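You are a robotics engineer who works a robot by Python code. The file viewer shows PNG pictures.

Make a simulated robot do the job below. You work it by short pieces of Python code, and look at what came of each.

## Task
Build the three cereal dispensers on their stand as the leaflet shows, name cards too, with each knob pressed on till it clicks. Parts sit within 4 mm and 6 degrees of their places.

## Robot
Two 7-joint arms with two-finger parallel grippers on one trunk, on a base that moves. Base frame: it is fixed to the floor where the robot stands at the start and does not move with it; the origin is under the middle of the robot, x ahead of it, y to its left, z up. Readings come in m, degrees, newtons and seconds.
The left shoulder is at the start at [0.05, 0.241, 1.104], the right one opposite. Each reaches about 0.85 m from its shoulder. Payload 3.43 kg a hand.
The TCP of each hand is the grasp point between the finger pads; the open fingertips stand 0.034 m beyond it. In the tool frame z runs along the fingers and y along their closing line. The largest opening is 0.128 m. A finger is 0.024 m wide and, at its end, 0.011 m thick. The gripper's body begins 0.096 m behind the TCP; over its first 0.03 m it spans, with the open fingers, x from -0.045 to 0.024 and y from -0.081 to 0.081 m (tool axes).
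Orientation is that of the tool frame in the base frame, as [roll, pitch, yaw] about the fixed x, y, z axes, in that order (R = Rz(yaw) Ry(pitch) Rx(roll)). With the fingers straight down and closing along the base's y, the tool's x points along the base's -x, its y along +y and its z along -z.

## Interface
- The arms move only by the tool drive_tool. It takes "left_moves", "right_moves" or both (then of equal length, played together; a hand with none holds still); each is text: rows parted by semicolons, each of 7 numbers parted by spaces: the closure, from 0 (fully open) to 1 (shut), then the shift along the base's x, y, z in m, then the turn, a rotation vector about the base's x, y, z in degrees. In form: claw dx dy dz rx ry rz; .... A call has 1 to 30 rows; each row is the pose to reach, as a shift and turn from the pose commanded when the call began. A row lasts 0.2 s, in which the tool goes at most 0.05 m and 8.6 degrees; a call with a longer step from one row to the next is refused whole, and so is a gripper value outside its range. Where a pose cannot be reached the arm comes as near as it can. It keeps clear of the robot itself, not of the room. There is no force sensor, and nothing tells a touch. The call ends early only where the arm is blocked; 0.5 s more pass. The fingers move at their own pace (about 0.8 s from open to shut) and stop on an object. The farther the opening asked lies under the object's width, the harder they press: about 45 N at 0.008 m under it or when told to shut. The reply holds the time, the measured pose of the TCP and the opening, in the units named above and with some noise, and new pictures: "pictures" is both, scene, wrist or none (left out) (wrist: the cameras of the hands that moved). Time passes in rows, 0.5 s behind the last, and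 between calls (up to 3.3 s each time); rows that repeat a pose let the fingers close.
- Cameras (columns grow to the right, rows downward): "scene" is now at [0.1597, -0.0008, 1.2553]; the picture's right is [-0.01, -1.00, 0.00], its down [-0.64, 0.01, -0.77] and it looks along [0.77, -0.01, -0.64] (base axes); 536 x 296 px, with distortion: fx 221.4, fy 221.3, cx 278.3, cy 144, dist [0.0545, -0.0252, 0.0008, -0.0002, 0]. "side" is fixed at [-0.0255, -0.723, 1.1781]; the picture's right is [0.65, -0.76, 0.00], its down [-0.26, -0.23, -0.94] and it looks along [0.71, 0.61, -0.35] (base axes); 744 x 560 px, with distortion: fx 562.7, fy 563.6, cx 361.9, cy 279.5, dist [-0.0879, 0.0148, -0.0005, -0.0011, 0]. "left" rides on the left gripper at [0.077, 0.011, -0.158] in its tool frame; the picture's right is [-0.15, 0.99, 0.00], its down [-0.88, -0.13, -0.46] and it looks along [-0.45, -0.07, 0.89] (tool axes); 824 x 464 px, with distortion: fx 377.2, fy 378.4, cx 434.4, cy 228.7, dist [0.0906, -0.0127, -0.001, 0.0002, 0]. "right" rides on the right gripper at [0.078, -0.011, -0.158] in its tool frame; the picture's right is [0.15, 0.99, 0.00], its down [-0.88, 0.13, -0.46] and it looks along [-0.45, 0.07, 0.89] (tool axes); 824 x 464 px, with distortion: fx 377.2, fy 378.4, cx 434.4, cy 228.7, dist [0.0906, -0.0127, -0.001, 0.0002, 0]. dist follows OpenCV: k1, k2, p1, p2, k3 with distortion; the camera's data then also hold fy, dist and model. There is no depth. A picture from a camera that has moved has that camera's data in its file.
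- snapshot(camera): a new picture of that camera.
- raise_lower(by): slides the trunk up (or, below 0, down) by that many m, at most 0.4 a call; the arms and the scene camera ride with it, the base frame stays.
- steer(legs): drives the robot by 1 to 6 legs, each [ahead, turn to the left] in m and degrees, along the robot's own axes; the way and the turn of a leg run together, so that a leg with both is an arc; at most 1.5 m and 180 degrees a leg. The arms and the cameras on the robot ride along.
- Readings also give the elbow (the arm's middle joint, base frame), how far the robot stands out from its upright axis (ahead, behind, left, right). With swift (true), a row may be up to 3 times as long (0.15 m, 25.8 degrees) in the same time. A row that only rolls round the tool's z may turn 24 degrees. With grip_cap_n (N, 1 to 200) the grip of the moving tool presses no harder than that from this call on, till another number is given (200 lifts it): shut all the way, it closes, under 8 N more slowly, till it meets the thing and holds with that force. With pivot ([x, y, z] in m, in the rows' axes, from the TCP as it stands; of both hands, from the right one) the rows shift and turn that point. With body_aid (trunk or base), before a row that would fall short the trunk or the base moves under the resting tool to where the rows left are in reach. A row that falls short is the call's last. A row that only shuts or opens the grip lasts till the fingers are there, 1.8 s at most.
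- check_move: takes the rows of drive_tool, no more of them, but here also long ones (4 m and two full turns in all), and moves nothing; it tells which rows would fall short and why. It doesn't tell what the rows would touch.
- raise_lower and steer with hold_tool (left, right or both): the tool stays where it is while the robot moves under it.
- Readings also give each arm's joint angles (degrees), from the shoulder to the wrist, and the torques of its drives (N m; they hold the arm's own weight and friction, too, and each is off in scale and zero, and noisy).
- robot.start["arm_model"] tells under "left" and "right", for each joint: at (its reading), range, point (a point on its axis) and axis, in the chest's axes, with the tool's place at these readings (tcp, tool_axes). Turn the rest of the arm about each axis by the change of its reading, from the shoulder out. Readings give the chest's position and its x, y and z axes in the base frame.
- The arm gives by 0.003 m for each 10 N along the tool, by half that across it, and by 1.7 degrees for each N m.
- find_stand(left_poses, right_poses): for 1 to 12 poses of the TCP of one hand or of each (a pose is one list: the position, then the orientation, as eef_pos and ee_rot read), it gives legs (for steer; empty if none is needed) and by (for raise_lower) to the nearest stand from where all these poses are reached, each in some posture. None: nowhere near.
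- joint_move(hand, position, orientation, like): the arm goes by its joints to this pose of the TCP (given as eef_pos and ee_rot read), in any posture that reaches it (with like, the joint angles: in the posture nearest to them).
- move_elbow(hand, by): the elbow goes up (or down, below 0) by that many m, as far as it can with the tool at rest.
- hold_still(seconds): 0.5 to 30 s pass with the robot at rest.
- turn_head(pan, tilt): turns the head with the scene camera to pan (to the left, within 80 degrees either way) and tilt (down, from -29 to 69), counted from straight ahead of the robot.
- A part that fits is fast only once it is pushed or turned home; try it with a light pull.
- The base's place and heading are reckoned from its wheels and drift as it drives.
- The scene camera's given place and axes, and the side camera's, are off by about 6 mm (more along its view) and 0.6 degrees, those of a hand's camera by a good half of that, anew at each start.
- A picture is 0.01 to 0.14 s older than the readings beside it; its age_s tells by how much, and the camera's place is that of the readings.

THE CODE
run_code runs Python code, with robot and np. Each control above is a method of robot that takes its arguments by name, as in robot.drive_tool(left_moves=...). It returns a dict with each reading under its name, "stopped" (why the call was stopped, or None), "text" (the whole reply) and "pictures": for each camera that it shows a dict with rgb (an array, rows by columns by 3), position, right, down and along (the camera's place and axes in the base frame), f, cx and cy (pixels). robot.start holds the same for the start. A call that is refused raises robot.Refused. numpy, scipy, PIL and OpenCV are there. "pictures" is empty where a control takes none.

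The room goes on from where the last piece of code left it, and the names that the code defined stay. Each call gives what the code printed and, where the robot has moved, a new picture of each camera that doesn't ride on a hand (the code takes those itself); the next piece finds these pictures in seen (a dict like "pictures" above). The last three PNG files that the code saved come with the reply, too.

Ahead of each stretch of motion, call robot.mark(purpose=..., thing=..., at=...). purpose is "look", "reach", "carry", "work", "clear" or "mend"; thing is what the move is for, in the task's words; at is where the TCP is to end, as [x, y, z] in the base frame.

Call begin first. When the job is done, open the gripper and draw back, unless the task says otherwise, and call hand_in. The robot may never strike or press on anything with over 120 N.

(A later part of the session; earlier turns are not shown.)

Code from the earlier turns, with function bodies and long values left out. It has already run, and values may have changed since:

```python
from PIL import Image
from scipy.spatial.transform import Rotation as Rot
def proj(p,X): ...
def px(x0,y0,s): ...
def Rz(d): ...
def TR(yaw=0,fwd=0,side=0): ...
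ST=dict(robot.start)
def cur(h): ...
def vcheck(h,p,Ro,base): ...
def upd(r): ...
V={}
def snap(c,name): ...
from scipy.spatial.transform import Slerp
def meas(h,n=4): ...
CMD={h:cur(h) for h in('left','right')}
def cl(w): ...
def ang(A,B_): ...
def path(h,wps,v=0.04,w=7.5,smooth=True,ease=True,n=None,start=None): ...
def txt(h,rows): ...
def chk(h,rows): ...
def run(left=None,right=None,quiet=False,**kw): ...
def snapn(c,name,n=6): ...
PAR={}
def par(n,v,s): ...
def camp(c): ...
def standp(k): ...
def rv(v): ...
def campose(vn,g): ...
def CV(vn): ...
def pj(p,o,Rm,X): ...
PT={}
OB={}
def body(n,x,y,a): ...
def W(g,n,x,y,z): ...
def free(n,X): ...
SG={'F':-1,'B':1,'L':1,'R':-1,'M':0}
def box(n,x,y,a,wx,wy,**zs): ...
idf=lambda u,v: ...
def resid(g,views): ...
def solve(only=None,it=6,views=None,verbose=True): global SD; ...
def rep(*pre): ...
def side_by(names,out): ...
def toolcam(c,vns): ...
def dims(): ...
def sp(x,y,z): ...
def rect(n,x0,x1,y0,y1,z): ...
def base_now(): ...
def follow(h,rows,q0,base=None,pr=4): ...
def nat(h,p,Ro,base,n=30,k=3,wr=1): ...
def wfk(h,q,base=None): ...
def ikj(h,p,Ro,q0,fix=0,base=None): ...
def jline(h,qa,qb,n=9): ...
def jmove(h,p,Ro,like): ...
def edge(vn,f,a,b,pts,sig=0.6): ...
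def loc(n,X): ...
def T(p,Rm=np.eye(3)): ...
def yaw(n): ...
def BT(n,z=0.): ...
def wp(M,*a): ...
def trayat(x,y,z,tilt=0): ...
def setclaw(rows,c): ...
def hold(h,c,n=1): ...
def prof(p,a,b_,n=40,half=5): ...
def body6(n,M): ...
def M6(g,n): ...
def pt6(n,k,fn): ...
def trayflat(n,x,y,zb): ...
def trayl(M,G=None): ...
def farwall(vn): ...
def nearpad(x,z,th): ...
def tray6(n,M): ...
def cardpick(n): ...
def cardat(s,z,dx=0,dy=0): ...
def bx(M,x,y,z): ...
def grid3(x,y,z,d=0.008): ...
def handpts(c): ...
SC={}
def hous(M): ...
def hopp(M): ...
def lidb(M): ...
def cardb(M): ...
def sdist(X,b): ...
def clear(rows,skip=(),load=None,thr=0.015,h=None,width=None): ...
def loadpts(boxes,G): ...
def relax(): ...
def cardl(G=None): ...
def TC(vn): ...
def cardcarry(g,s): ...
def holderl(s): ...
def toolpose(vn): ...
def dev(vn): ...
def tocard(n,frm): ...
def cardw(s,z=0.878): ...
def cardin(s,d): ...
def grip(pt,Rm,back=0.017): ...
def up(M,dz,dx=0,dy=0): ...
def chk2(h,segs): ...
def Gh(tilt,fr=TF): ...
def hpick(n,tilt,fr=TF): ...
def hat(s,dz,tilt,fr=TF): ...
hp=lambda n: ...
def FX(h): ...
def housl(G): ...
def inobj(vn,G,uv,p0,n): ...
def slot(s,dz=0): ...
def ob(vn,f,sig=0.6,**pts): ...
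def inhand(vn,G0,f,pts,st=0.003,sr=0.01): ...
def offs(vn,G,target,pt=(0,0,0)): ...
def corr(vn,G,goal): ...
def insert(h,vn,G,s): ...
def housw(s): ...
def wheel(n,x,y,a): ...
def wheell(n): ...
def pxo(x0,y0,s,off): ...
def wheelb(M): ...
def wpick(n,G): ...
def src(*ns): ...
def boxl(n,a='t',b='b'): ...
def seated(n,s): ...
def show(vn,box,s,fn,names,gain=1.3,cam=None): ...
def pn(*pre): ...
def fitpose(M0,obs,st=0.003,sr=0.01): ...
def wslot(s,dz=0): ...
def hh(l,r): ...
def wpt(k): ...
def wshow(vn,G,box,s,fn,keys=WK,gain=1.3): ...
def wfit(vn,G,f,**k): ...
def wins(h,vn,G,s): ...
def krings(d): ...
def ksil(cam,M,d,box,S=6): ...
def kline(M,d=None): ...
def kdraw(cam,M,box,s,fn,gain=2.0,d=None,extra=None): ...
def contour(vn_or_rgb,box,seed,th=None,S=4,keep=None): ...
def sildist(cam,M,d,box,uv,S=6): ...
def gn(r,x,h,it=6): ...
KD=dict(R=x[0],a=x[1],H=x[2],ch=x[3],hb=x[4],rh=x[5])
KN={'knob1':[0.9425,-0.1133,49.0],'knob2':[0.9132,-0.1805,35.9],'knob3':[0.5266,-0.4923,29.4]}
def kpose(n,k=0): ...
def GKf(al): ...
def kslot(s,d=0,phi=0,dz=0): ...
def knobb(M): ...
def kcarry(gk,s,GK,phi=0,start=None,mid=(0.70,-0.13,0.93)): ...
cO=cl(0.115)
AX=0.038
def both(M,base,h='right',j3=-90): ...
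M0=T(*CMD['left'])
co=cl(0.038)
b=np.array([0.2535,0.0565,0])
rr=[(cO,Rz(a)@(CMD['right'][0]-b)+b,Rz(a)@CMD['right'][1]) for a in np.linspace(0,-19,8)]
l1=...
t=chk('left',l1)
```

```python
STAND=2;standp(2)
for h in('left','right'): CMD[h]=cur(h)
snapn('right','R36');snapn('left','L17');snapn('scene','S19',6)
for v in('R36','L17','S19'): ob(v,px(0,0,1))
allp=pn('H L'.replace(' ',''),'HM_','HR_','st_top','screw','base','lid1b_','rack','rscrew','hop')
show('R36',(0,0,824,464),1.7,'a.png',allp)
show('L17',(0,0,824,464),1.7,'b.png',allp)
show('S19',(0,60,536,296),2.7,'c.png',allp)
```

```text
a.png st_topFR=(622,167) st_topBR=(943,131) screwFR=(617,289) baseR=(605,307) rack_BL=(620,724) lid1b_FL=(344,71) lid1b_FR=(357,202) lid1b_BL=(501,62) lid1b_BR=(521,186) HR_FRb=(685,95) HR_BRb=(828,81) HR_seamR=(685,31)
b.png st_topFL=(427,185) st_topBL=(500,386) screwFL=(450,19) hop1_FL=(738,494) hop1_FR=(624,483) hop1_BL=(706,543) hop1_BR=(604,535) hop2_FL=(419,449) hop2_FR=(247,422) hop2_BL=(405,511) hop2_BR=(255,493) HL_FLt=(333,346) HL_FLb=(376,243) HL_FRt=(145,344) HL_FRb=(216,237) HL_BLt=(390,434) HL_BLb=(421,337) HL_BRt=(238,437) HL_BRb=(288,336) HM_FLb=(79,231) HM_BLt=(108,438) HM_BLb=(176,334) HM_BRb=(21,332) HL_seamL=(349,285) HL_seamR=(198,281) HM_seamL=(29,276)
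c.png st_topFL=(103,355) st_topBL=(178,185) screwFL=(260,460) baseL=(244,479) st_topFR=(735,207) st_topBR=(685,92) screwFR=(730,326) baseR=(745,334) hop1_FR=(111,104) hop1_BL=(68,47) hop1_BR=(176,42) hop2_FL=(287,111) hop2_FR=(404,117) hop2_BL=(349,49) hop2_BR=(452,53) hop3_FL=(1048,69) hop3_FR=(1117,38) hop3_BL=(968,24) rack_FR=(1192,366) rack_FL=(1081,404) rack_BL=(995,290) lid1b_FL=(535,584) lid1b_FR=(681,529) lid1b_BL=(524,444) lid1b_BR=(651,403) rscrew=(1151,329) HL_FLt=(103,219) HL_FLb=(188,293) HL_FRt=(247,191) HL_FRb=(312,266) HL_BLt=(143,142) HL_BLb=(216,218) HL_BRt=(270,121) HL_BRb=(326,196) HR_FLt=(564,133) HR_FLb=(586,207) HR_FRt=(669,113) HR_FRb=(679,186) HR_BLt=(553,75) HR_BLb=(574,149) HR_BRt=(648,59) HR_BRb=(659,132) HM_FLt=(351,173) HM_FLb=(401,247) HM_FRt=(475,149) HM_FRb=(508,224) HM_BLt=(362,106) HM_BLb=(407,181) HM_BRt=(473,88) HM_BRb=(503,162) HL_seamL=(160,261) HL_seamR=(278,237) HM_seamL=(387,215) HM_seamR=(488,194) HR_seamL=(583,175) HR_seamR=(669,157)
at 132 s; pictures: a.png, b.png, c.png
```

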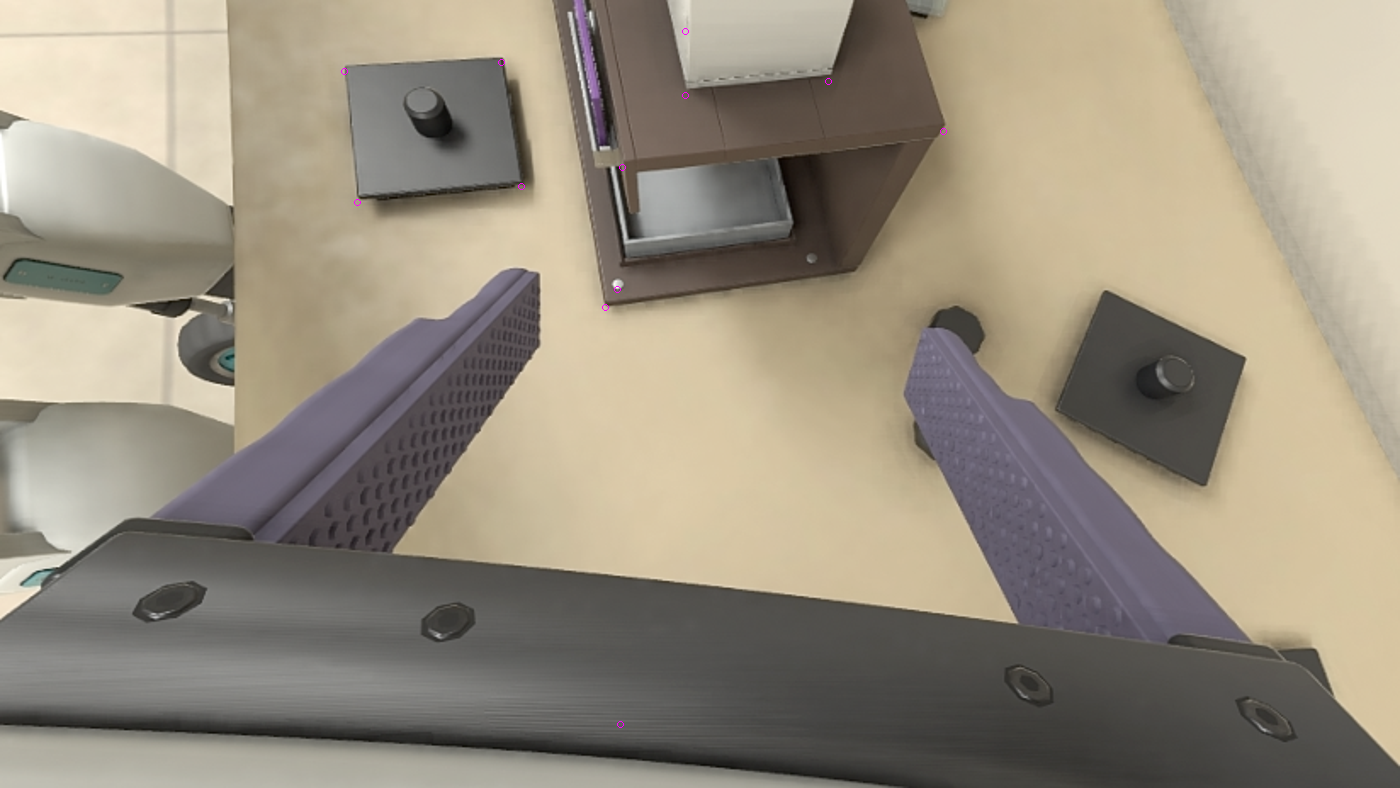

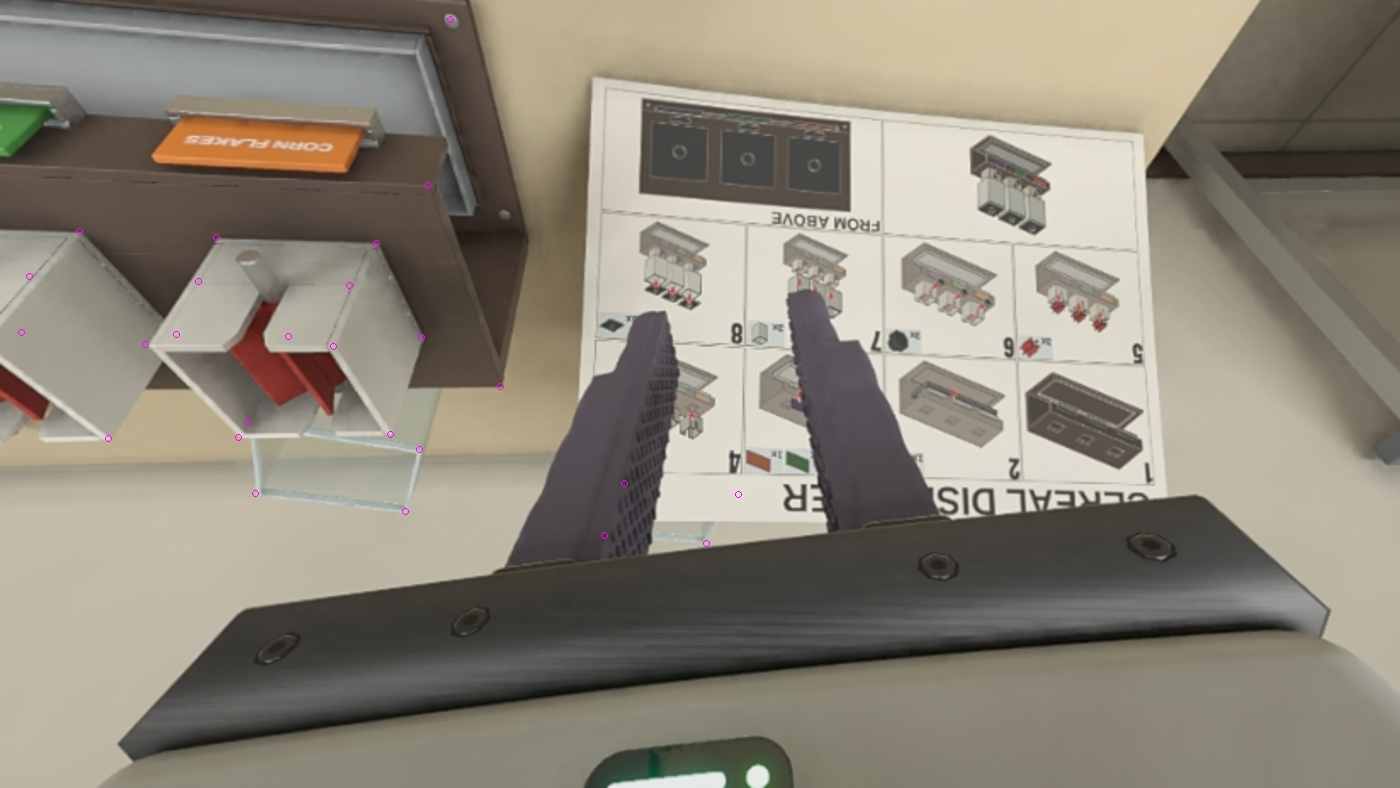

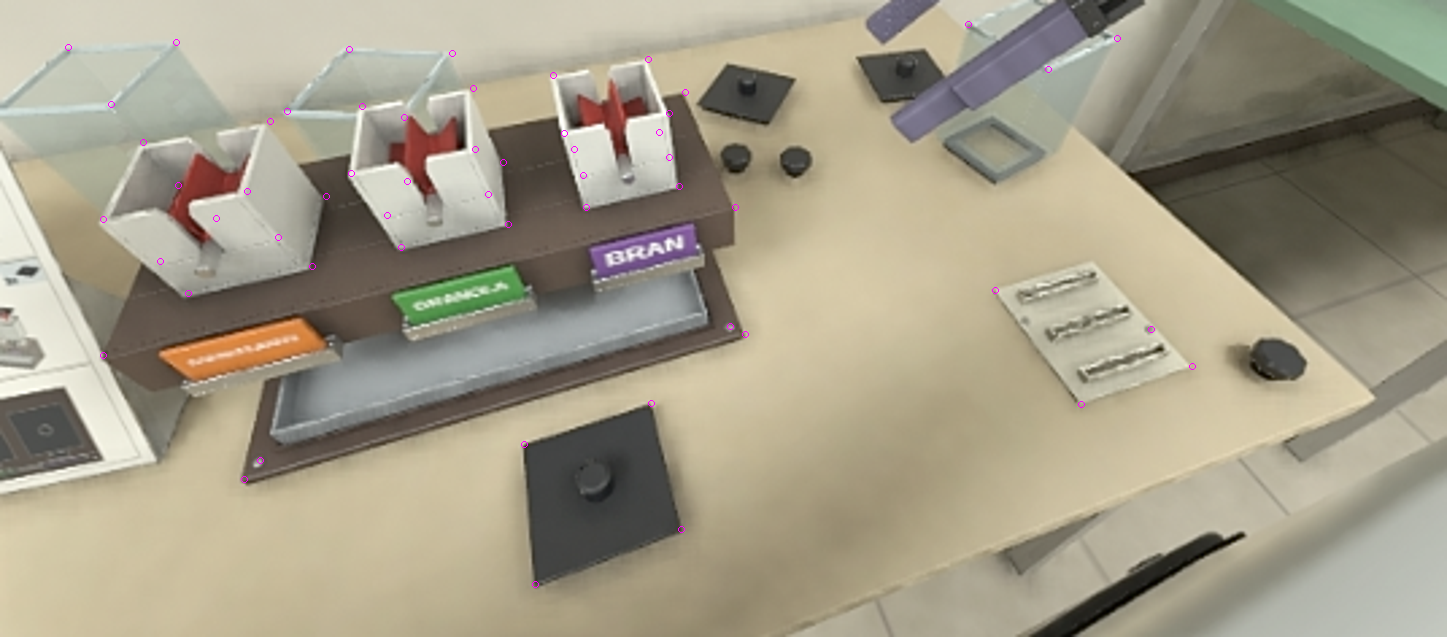

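```python
box('lid2',1.076,-0.171,-30,'lw','lw',_='lz');PT['lid2kk']=lambda g:W(g,'lid2',0,0,g['lk'])
print({n:((proj(CV('R36'),[PT[n](PAR)])[0]+.5)*1.7).round() for n in pn('lid2_')})
f=px(0,0,1.7)
ob('R36',f,0.7,st_topBR=(944,125),screwFR=(618,285),baseR=(607,303),lid1b_FL=(346,66),lid1b_FR=(359,196),lid1b_BL=(503,58),lid1b_BR=(523,182),HR_FRb=(688,87),HR_BRb=(832,75),lid2_FL=(1106,291),lid2_BL=(1245,357),lid2_BR=(1204,485),lid2_FR=(1057,408),lid2kk=(1174,373))
ob('L17',f,0.7,screwFL=(451,20),st_topFL=(429,186),st_topBL=(501,387),HL_FLb=(378,244),HL_FRb=(219,239),HL_FRt=(149,345),HL_FLt=(336,347),HL_BLt=(392,434),HL_BRt=(241,437),HM_FLb=(83,233),HM_BLt=(111,438))
ob('S19',px(0,60,2.7),0.7,screwFL=(258,463),baseL=(242,482),screwFR=(730,327),baseR=(744,335),lid1b_FL=(535,587),lid1b_FR=(681,531),lid1b_BL=(523,446),lid1b_BR=(651,405),rack_FR=(1192,367),rack_FL=(1081,405),rack_BL=(995,291),HR_FLb=(586,209),HR_FRb=(678,188),HL_FLb=(188,295),HL_FRb=(311,268))
solve(only=['b2','R36','L17','S19','lid2'],views=['R36','L17','S19']);rep('b2','lid2')
SC['lid2']=lidb(BT('lid2',PAR['lz']))
al=50;GK=GKf(al);ck=cl(0.060)
def kreach(n,k,start=None,via=()):
    gk=kpose(n,k)@GK;pre=up(gk@T([0,0,-0.025]),0.03)
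    return gk,path('right',list(via)+[wp(pre,ck,0.035)],start=start,w=8)
def kcarry(gk,s,GK,phi=0,start=None,vias=None):
    hv=kslot(s,0.022,phi)@GK;sl=Slerp([0,1],Rot.from_matrix([gk[:3,:3],hv[:3,:3]]))
    w=[wp(up(gk,0.035),1,0.02)]+[(p,sl(t).as_matrix(),1) for p,t in vias]+[wp(up(hv,0.014,-0.018,-0.008),1),wp(hv,1,0.012)]
    return path('right',w,start=start or (1,gk[:3,3],gk[:3,:3]),w=8.)
gk,r1=kreach('knob2',0);r2=path('right',[wp(gk,ck,0.015)],start=r1[-1]);clear(r1+r2);q1,_=follow('right',r1+r2,ST['right_joint angles'],pr=4)
r3=kcarry(gk,'R',GK,0,vias=[((0.85,-0.17,0.92),0.35),((0.74,-0.08,0.965),0.75)])
clear(r3,skip=['knob2'],load=loadpts(knobb(np.eye(4)),GK),width=0.037);follow('right',r3,q1,pr=3);print(len(r1),len(r3),chk2('right',[r1,r2,r3]))
```

```text
{'lid2_FL': array([1088.,  300.]), 'lid2_FR': array([1064.,  431.]), 'lid2_BL': array([1233.,  348.]), 'lid2_BR': array([1219.,  485.])}
R36 rms 0.63 []
L17 rms 0.38 []
S19 rms 0.29 []
b2 .x=-0.75(0.80) .y=-1.48(0.80) .a=-0.04(0.09)
lid2 .x=1076.88(0.86) .y=-170.30(0.89) .a=-39.98(0.35)
clear: fing-knob2 9.4@12.0, fing-table 4.9@12.0
0 [ 0.749 -0.198  0.973] [ 87.  85. -78. 105. -56.  65. -47.] e 0.000 [ 0.1  -0.55  0.  ]
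4 [ 0.832 -0.2    0.867] [ 73.  78. -82. 102. -73.  37. -31.] e 0.000 [ 0.13 -0.54 -0.02]
8 [ 0.885 -0.2    0.795] [ 64.  69. -83.  93. -94.  23.  -8.] e 0.000 [ 0.17 -0.52 -0.05]
12 [ 0.899 -0.19   0.756] [ 58.  63. -80.  86. -94.  21. -12.] e 0.000 [ 0.19 -0.51 -0.08]
clear: load-table 11.2@0.0, load-W3 9.5@24.0
0 [ 0.899 -0.19   0.766] [ 59.  64. -79.  88. -95.  22. -11.] e 0.000 [ 0.18 -0.51 -0.08]
3 [ 0.894 -0.188  0.826] [ 65.  67. -76.  93. -95.  35. -19.] e 0.000 [ 0.18 -0.52 -0.06]
6 [ 0.872 -0.18   0.888] [ 73.  68. -73. 100. -97.  50. -34.] e 0.000 [ 0.18 -0.52 -0.03]
9 [ 0.843 -0.166  0.926] [  80.   68.  -73.  107. -100.   62.  -47.] e 0.000 [ 0.18 -0.52 -0.02]
12 [ 0.803 -0.139  0.949] [  86.   66.  -75.  116. -104.   73.  -56.] e 0.000 [ 0.19 -0.52 -0.  ]
15 [ 0.758 -0.099  0.963] [  94.   60.  -80.  126. -108.   83.  -61.] e 0.000 [ 0.22 -0.5   0.02]
18 [ 0.715 -0.046  0.963] [ 104.   47.  -90.  133. -111.   89.  -63.] e 0.000 [ 0.27 -0.45  0.05]
21 [0.68  0.015 0.951] [ 114.   27. -102.  134. -111.   90.  -63.] e 0.000 [ 0.31 -0.36  0.11]
24 [0.697 0.026 0.935] [ 116.   24. -108.  130. -114.   85.  -65.] e 0.000 [ 0.31 -0.35  0.12]
8 25 every row is in reach
at 132 s; pictures: scene, side
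```

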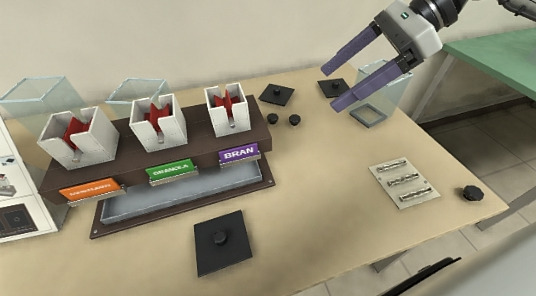

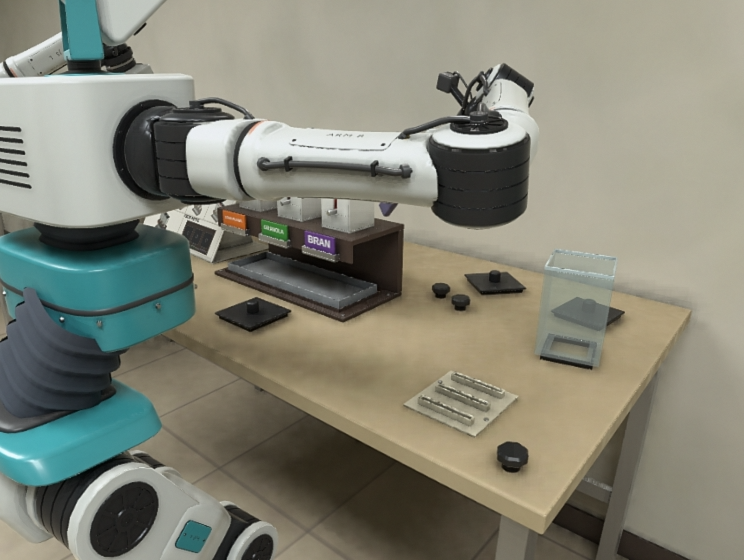

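```python
robot.mark(purpose='reach',thing='first knob',at=gk[:3,3].tolist())
run(right=r1)
snapn('right','R37');ob('R37',px(0,0,1))
Image.fromarray(V['R37']['rgb']).save('a.png')
KM=lambda M:M@T([0,0,0],Rz(22.5))
kdraw(CV('R37'),KM(kpose('knob2')),(375,110,485,220),8,'b.png')
kdraw(CV('R37'),KM(kpose('knob1')),(345,20,455,130),8,'c.png')
```

```text
right at [ 0.8829 -0.2015  0.8015] err mm [-0.4 -0.3 -0.2] deg [ 0.2  0.2 -0.1] w 0.0659 q [73.5, 69.5, -94.5, 93.3, -89.6, 20.8, -9.1] t 134.1
at 134 s; pictures: scene, side, a.png, b.png, c.png
```

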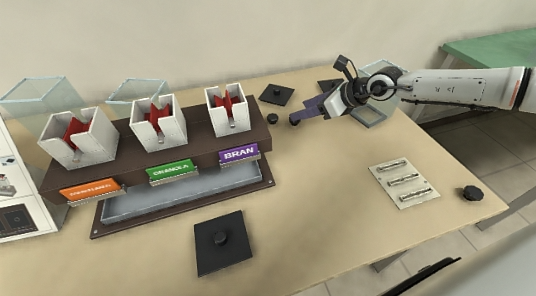

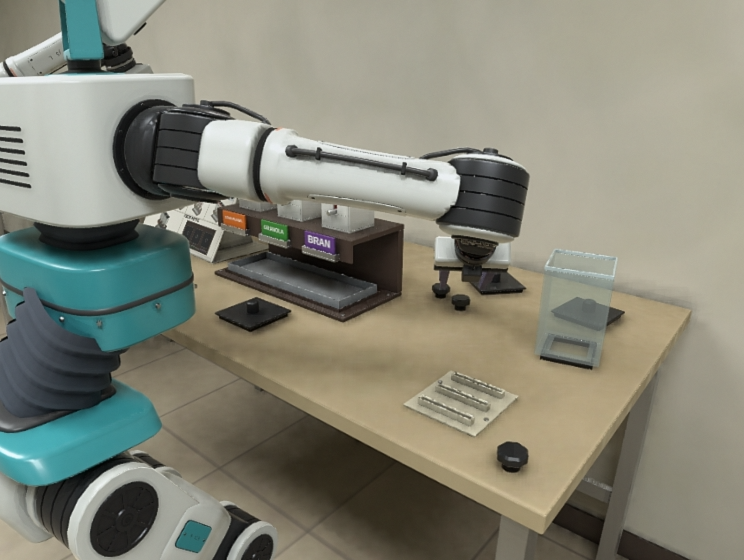

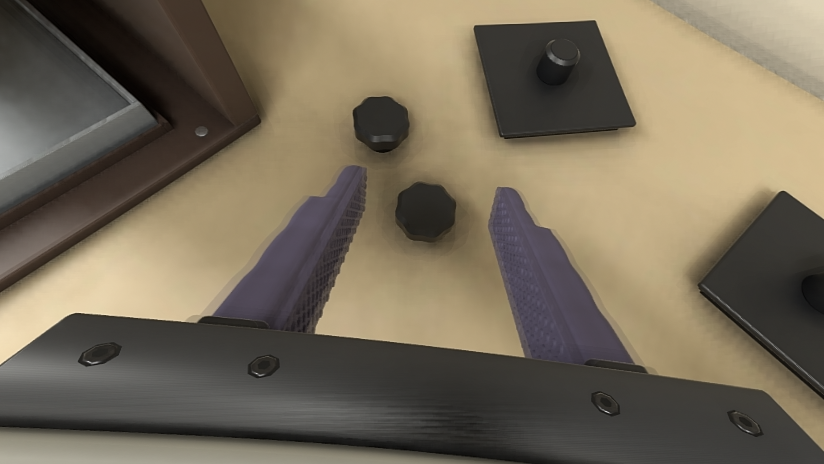

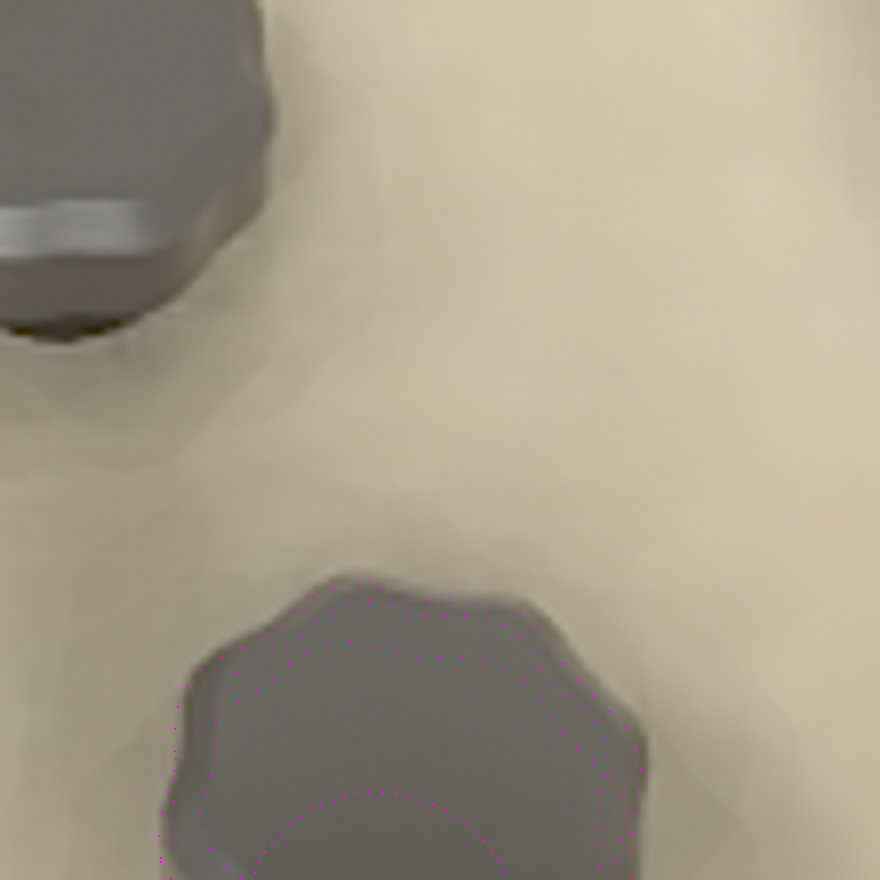

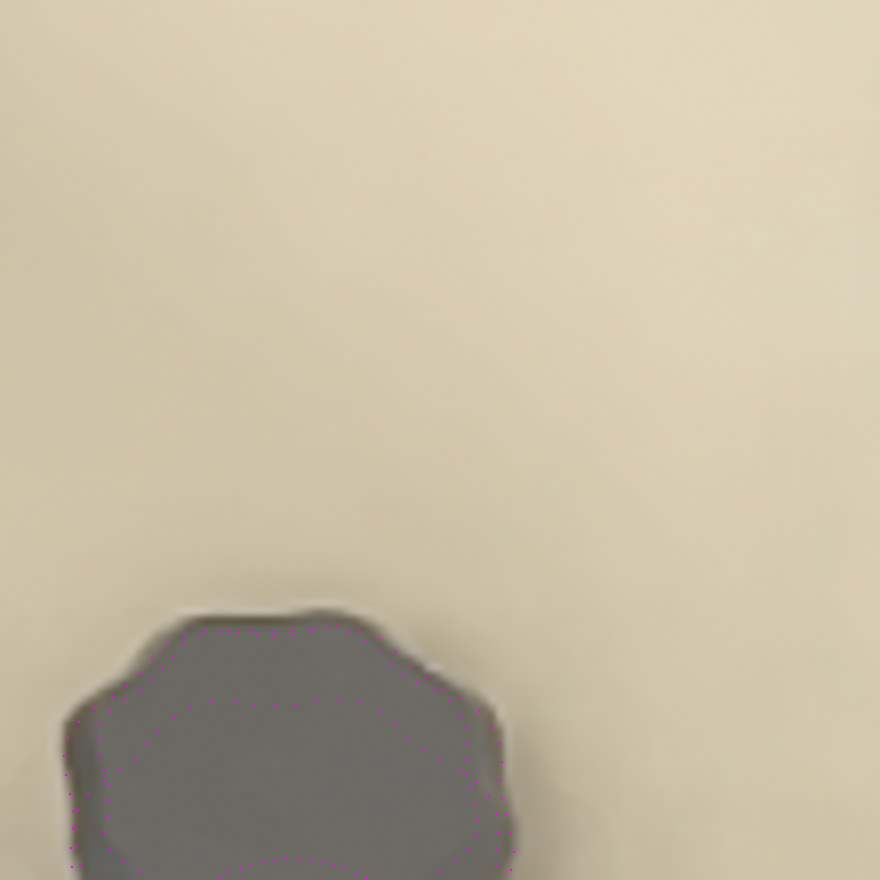

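```python
snapn('right','R37');ob('R37',px(0,0,1))
def kfit(cam,M,rgb,th=70,dof=(0,1,5),keep=None,mg=12,prior=None,S=6):
    """fits the knob's pose (in its own axes) to the dark outline"""
    U=np.vstack([proj(cam,X) for X in kline(KM(M))]);box=tuple(np.r_[U.min(0)-mg,U.max(0)+mg].astype(int).tolist())
    uv=contour(rgb,box,proj(cam,[(M@[0,0,KD['H'],1])[:3]])[0],th=th)
    if keep: uv=uv[keep(uv)]
    hs=np.array([3e-4]*3+[1.5]*3)[list(dof)]
    def mk(x):
        v=np.zeros(6);v[list(dof)]=x;return M@T([0,0,0.018])@T(v[:3],Rot.from_rotvec(np.radians(v[3:])).as_matrix())@T([0,0,-0.018])
    pr=np.array(prior or [.005,.005,.002,1,1,10])[list(dof)]
    x,res=gn(lambda x:np.r_[sildist(cam,KM(mk(x)),KD,box,uv,S)/0.6,x/pr],np.zeros(len(dof)),hs,it=4)
    print('knob fit',dict(zip(dof,(x*np.array([1e3]*3+[1]*3)[list(dof)]).round(2).tolist())),'rms px %.2f'%(0.6*np.sqrt((res**2).mean())),len(uv));return mk(x),box
PT['screwBR']=lambda g:W(g,'st',g['sxb'],-g['sy'],g['sz']);PT['screwBL']=lambda g:W(g,'st',g['sxb'],g['sy'],g['sz'])
show('R37',(460,5,660,150),6,'a.png',pn('lid2_','lid2kk'),gain=1.8)
show('R37',(100,70,280,170),6,'b.png',pn('screwBR','rim','tb_'),gain=1.8)
for n in('knob2','knob1'):
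    M,bb=kfit(CV('R37'),kpose(n),V['R37']['rgb'],th=75,dof=(0,1,2,5))
M,bb=kfit(CV('R37'),kpose('knob2'),V['R37']['rgb'],th=75);kdraw(CV('R37'),KM(M),bb,9,'c.png')
```

```text
a.png lid2_FL=(83,130) lid2_FR=(240,782) lid2_BL=(806,101) lid2_BR=(1047,720) lid2kk=(615,278)
b.png screwBR=(734,299)
knob fit {0: -1.75, 1: -0.39, 2: 5.18, 5: -0.24} rms px 2.92 129
knob fit {0: -0.52, 1: -0.29, 2: 1.93, 5: 0.67} rms px 4.36 129
knob fit {0: 0.92, 1: -0.28, 5: -0.91} rms px 3.47 129
at 134 s; pictures: a.png, b.png, c.png
```

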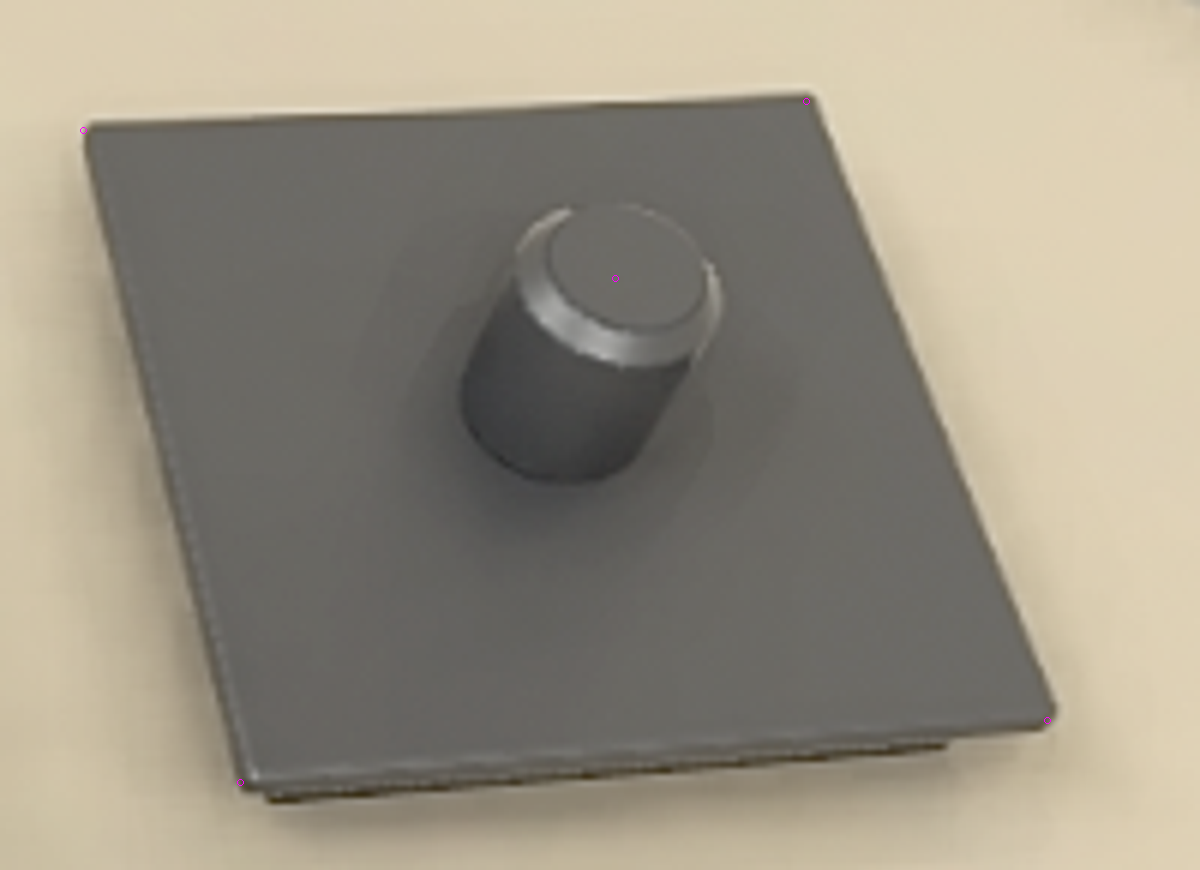

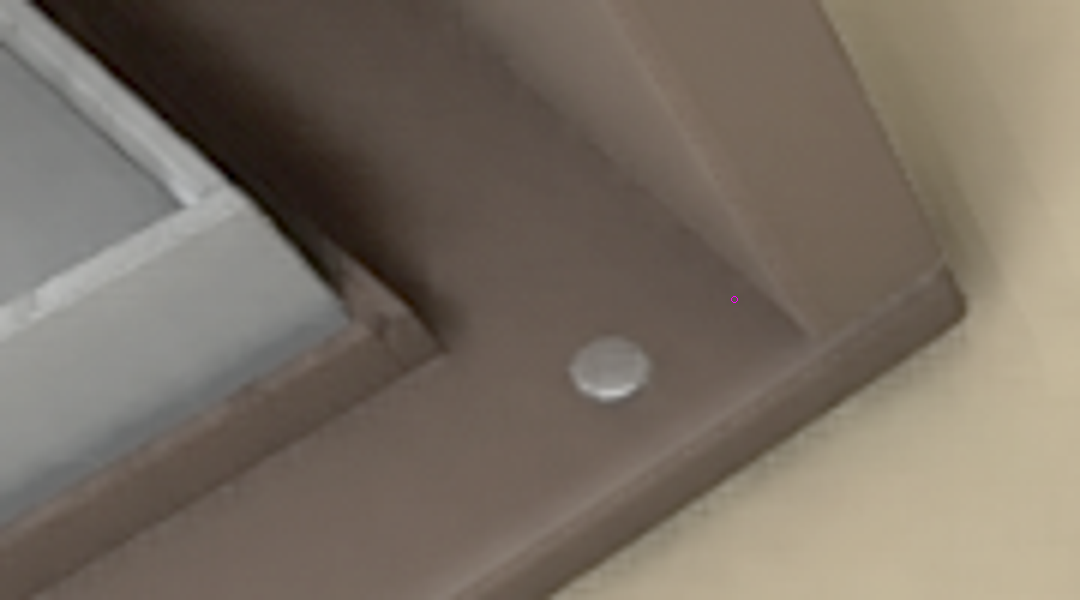

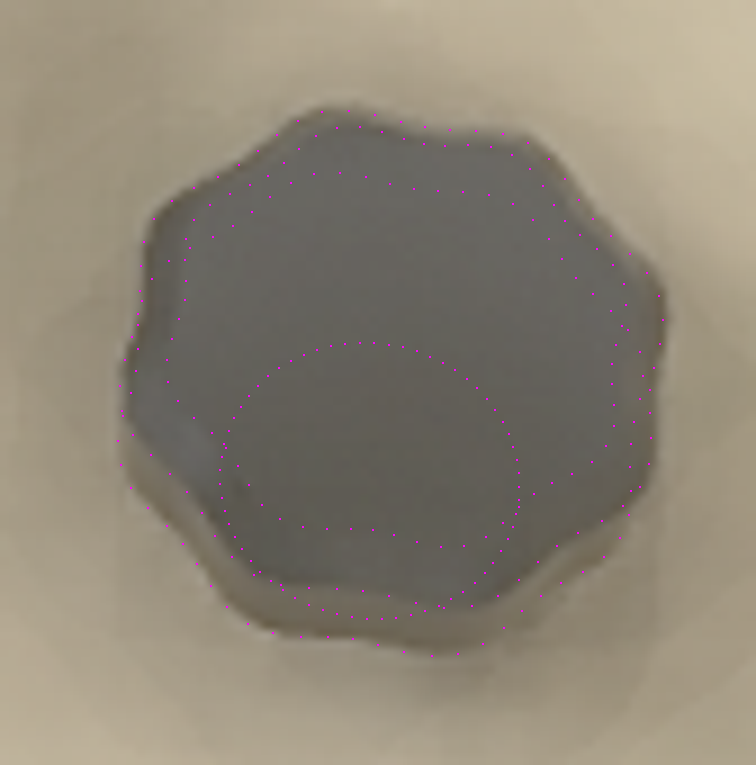

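```python
ob('R37',px(460,5,6),0.5,lid2_FL=(84,124),lid2_BL=(812,94),lid2_BR=(1055,713),lid2_FR=(244,778),lid2kk=(627,267,2))
solve(only=['R37','lid2','lk'],views=[v for v in OB if any(k.startswith(('lid2','lid1k','lid3k','lid1bk')) for k in OB[v])],verbose=False);rep('lid2','lk');dev('R37')
M1,_=kfit(CV('R37'),kpose('knob1'),V['R37']['rgb'],th=58)
M2,bb=kfit(CV('R37'),kpose('knob2'),V['R37']['rgb'],th=58);kfit(CV('R37'),kpose('knob2'),V['R37']['rgb'],th=58,dof=(0,1,2,5))
for n,M in(('knob1',M1),('knob2',M2)): KN[n]=[M[0,3],M[1,3],np.degrees(np.arctan2(M[1,0],M[0,0]))]
print(KN)
gk=corr('R37',GK,kpose('knob2'));r2=path('right',[wp(gk,ck,0.014)]);clear(r2)
robot.mark(purpose='reach',thing='first knob',at=gk[:3,3].tolist())
run(right=r2)
run(right=hold('right',1.,2),grip_cap_n=60)
snapn('right','R38');ob('R38',px(0,0,1))
kdraw(TC('R38'),KM(np.linalg.inv(GK)),(360,130,500,270),7,'a.png')
```

```text
lid2 .x=1076.87(0.41) .y=-170.31(0.37) .a=-39.91(0.17)
lk =753.63(0.28)
true - commanded mm [-0.5 -0.8 -0.7] deg [ 0.27  0.31 -0.1 ]
knob fit {0: 0.16, 1: -0.1, 5: -0.09} rms px 0.75 136
knob fit {0: 0.41, 1: -0.42, 5: -0.09} rms px 0.58 122
knob fit {0: 0.91, 1: -0.47, 2: -1.09, 5: -0.48} rms px 0.57 122
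{'knob1': [np.float64(0.9426795571309879), np.float64(-0.11324100267493023), np.float64(48.90810404948588)], 'knob2': [np.float64(0.9137810351516532), np.float64(-0.18059904091324205), np.float64(35.80996154053512)], 'knob3': [0.5266, -0.4923, 29.4]}
clear: fing-knob2 9.5@4.0, fing-table 5.4@4.0
right at [ 0.9015 -0.1888  0.7563] err mm [ 1.6  0.4 -0.1] deg [-0.2 -0.3  0.1] w 0.0601 q [69.0, 62.8, -95.1, 85.8, -90.2, 15.8, -10.7] t 135.8
right at [ 0.9014 -0.189   0.7562] err mm [ 1.5  0.2 -0.2] deg [-0.2 -0.3  0.1] w 0.0384 q [69.0, 62.9, -95.1, 85.8, -90.2, 15.8, -10.7] t 137.0
at 137 s; pictures: scene, side, R38.png, a.png
```

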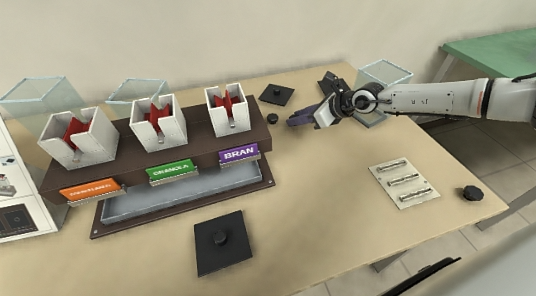

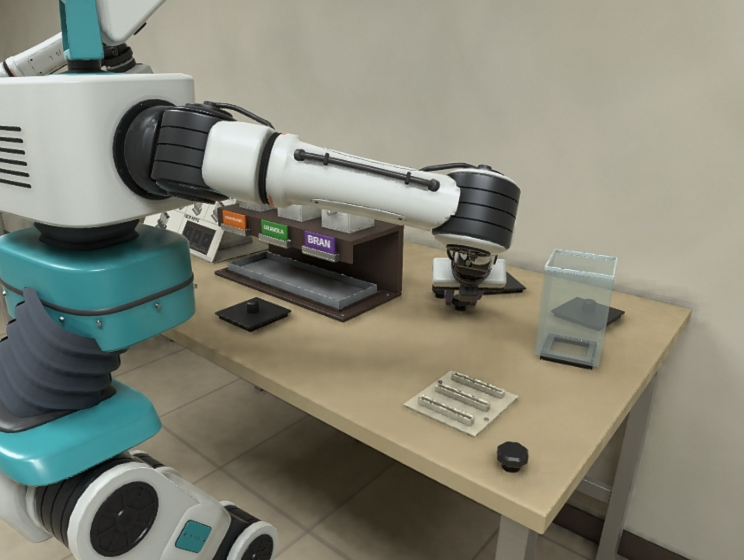

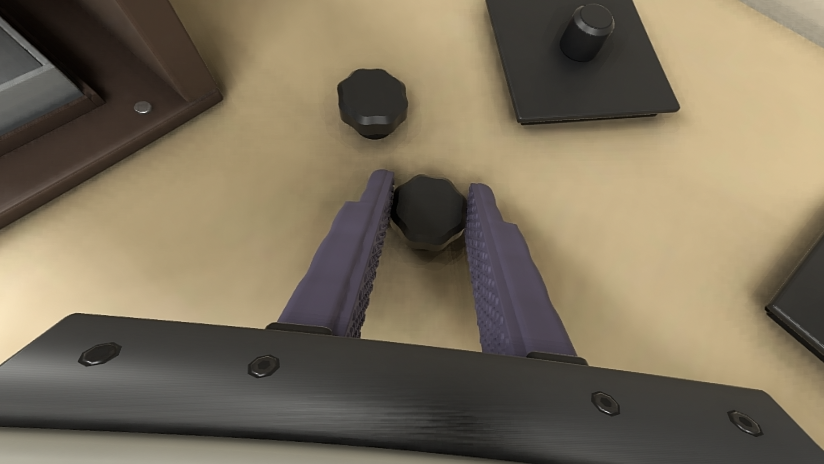

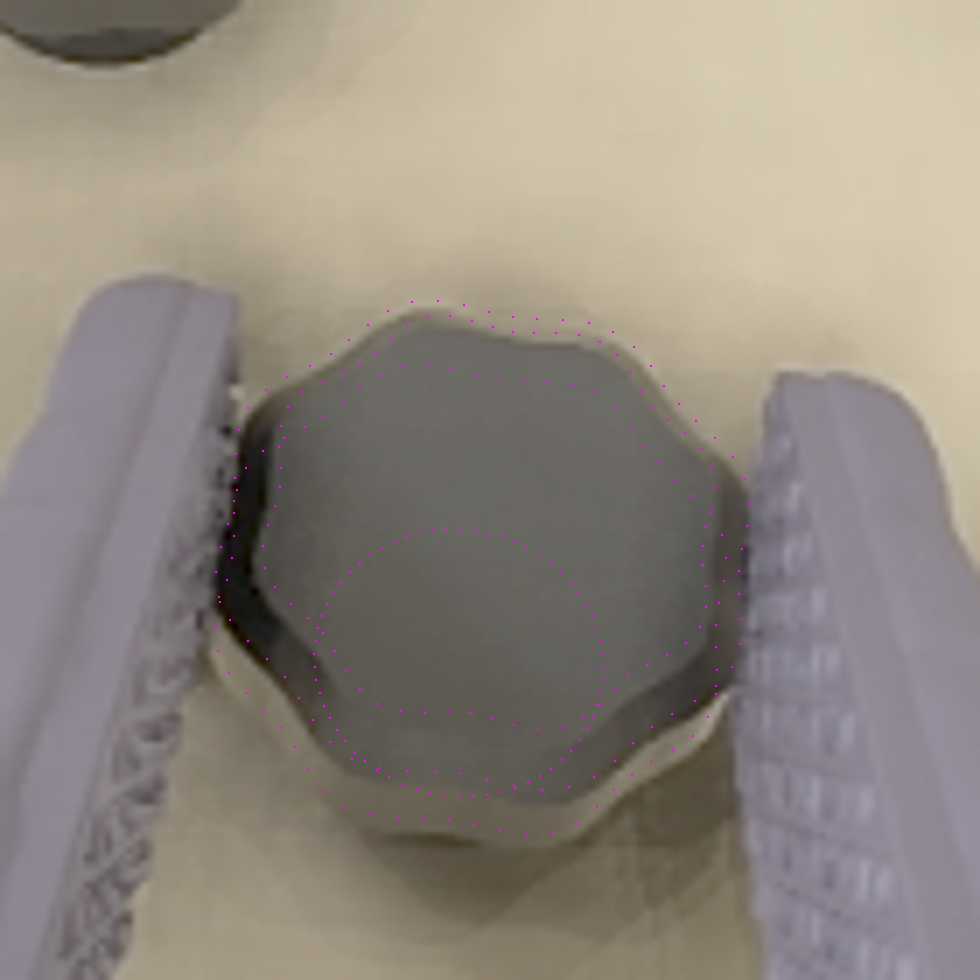

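```python
r3=kcarry(T(*CMD['right']),'R',GK,0,vias=[((0.85,-0.17,0.92),0.38),((0.74,-0.08,0.965),0.76)])
print(len(r3),chk('right',r3))
robot.mark(purpose='carry',thing='first knob',at=(kslot('R')@GK)[:3,3].tolist())
run(right=r3)
snapn('right','R39');ob('R39',px(0,0,1))
Image.fromarray(V['R39']['rgb']).save('a.png')
show('R39',(300,110,560,340),4.5,'b.png',pn('HR_','tipR','st_top'),gain=1.5)
kdraw(TC('R39'),KM(np.linalg.inv(GK)),(360,130,500,270),7,'c.png')
```

```text
25 every row is in reach
right at [0.698  0.0255 0.9345] err mm [ 0.6 -0.7 -0.4] deg [0.1 0.  0.1] w 0.0384 q [107.7, 26.0, -101.6, 130.0, -117.7, 91.3, -67.9] t 142.5
b.png st_topFR=(23,126) st_topBR=(180,594) HR_FLt=(814,889) HR_FLb=(837,392) HR_FRt=(243,820) HR_FRb=(334,321) HR_BLt=(716,973) HR_BLb=(743,574) HR_BRt=(278,923) HR_BRb=(348,521) tipR=(582,541) HR_seamL=(798,593) HR_seamR=(328,531)
at 142 s; pictures: scene, side, a.png, b.png, c.png
```

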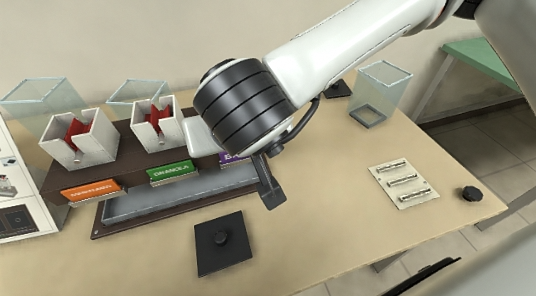

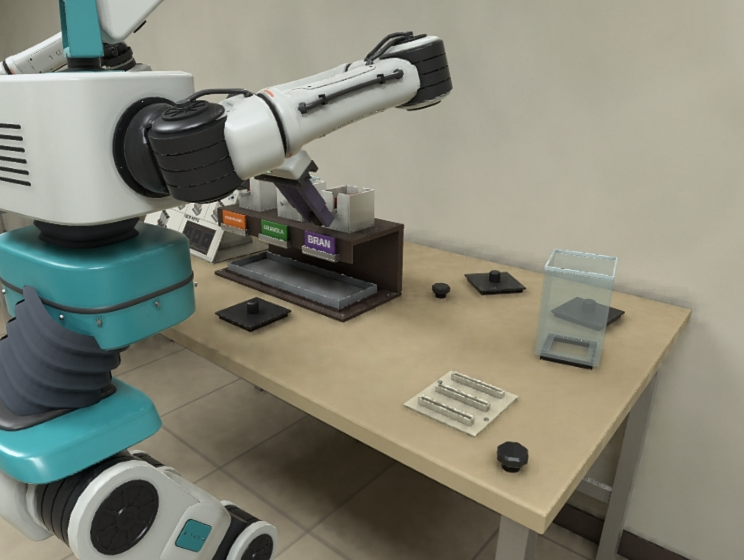

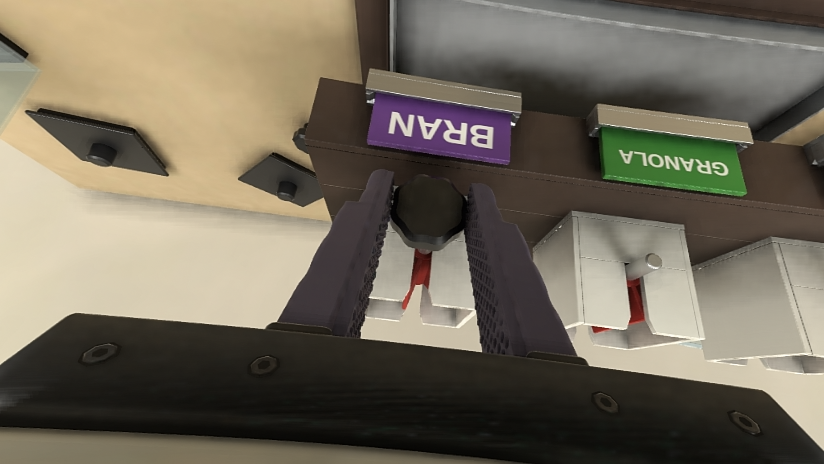

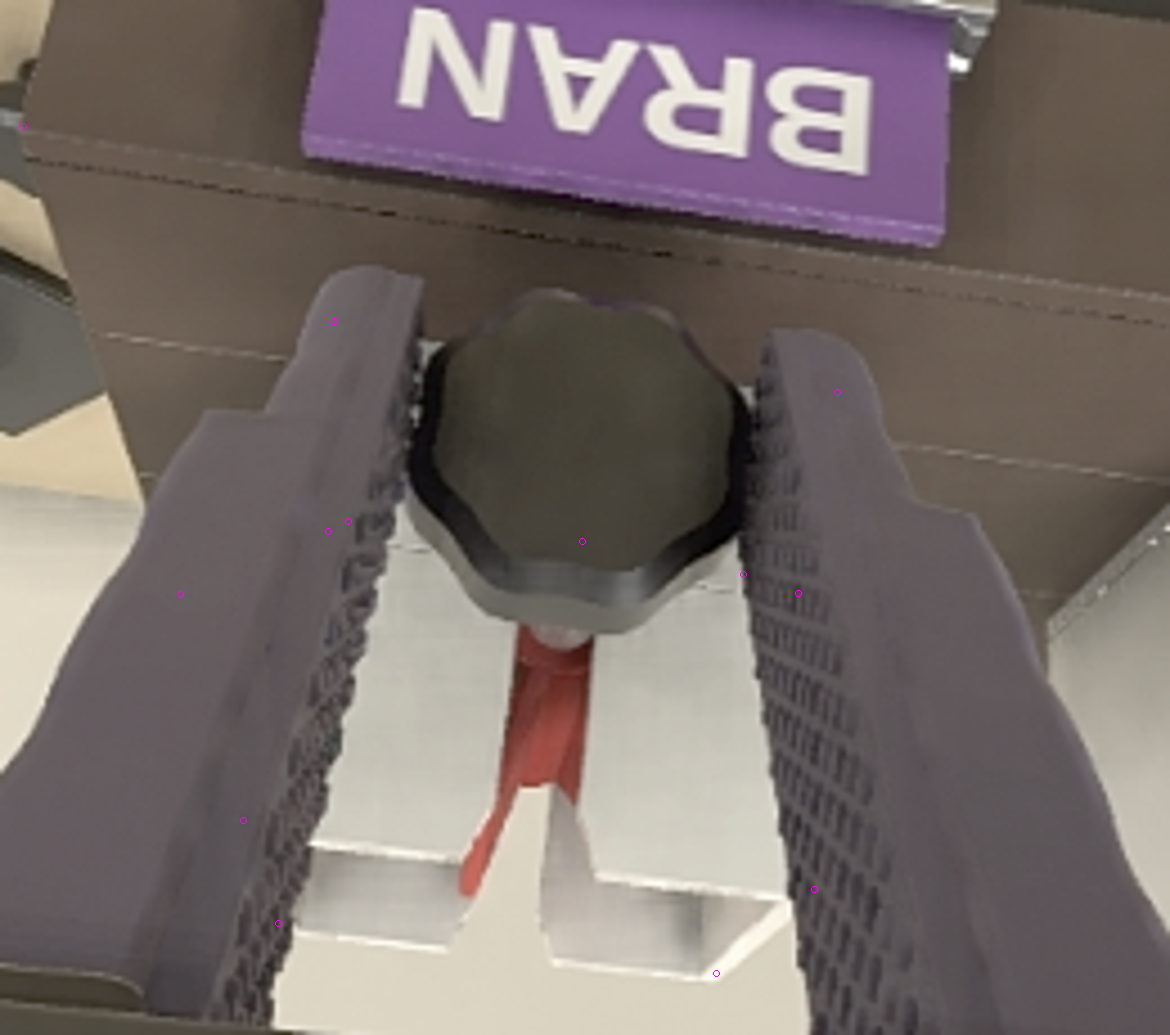

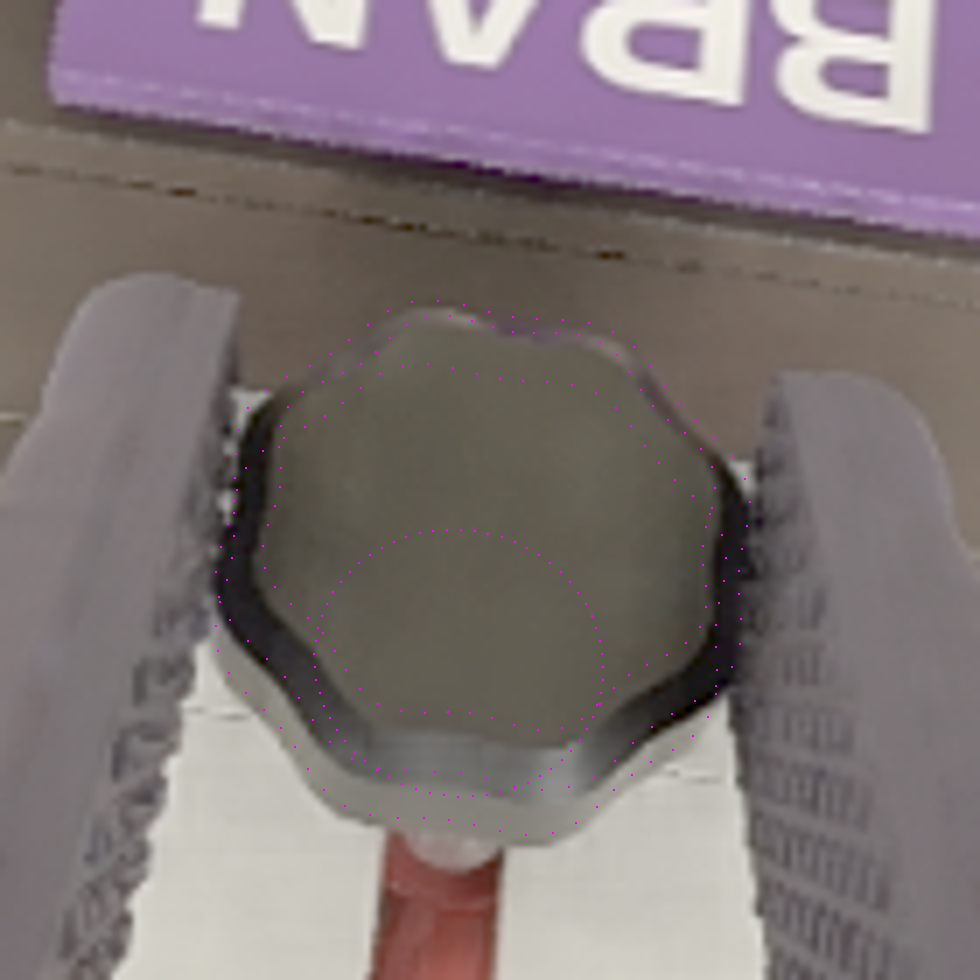

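```python
par('mo',0.00875,0.0007)
for s in 'LMR':
    for b in 'LR':
        PT[f'H{s}_mF{b}']=lambda g,s=s,b=b:W(g,'H'+s,-g['Hw'],SG[b]*g['mo'],g['zs']+g['Hz']-g['Hb'])
        PT[f'H{s}_mB{b}']=lambda g,s=s,b=b:W(g,'H'+s,g['Hw'],SG[b]*g['mo'],g['zs']+g['Hz']-g['Hb'])
show('R39',(520,190,824,390),4.5,'a.png',pn('HM_','HL_','tip'),gain=1.0)
show('R39',(355,235,485,335),9,'b.png',pn('HR_'),gain=0.8)
show('R39',(280,50,540,180),5,'c.png',pn('st_top','fas','cR_'),gain=1.8)
```

```text
a.png HL_FRt=(1274,725) HL_FRb=(1120,204) HL_BLt=(1267,821) HL_BLb=(1143,401) HL_BRt=(824,759) HL_BRb=(744,348) HM_FLt=(827,662) HM_FLb=(729,151) HM_FRt=(262,586) HM_FRb=(233,85) HM_BLt=(490,712) HM_BLb=(443,306) HM_BRt=(62,656) HM_BRb=(56,255) tipM=(609,315) HL_seamR=(1213,423) HM_seamL=(738,358) HM_seamR=(273,296) HL_mBL=(1096,797) HL_mBR=(993,783) HM_mFL=(608,632) HM_mBL=(325,690) HM_mFR=(477,614) HM_mBR=(226,677)
b.png HR_FLt=(1134,653) HR_BLt=(938,822) HR_BLb=(991,23) HR_BRt=(62,722) HR_seamL=(1101,62) HR_mFL=(702,600) HR_mBL=(606,783) HR_mFR=(438,568) HR_mBR=(403,760)
c.png cR_FTL=(1205,307) cR_FBL=(1207,209) cR_BTL=(1171,378) cR_FTR=(432,184) cR_FBR=(452,85) cR_BTR=(438,263) st_topFR=(125,440) fasR=(206,132)
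at 142 s; pictures: a.png, b.png, c.png
```

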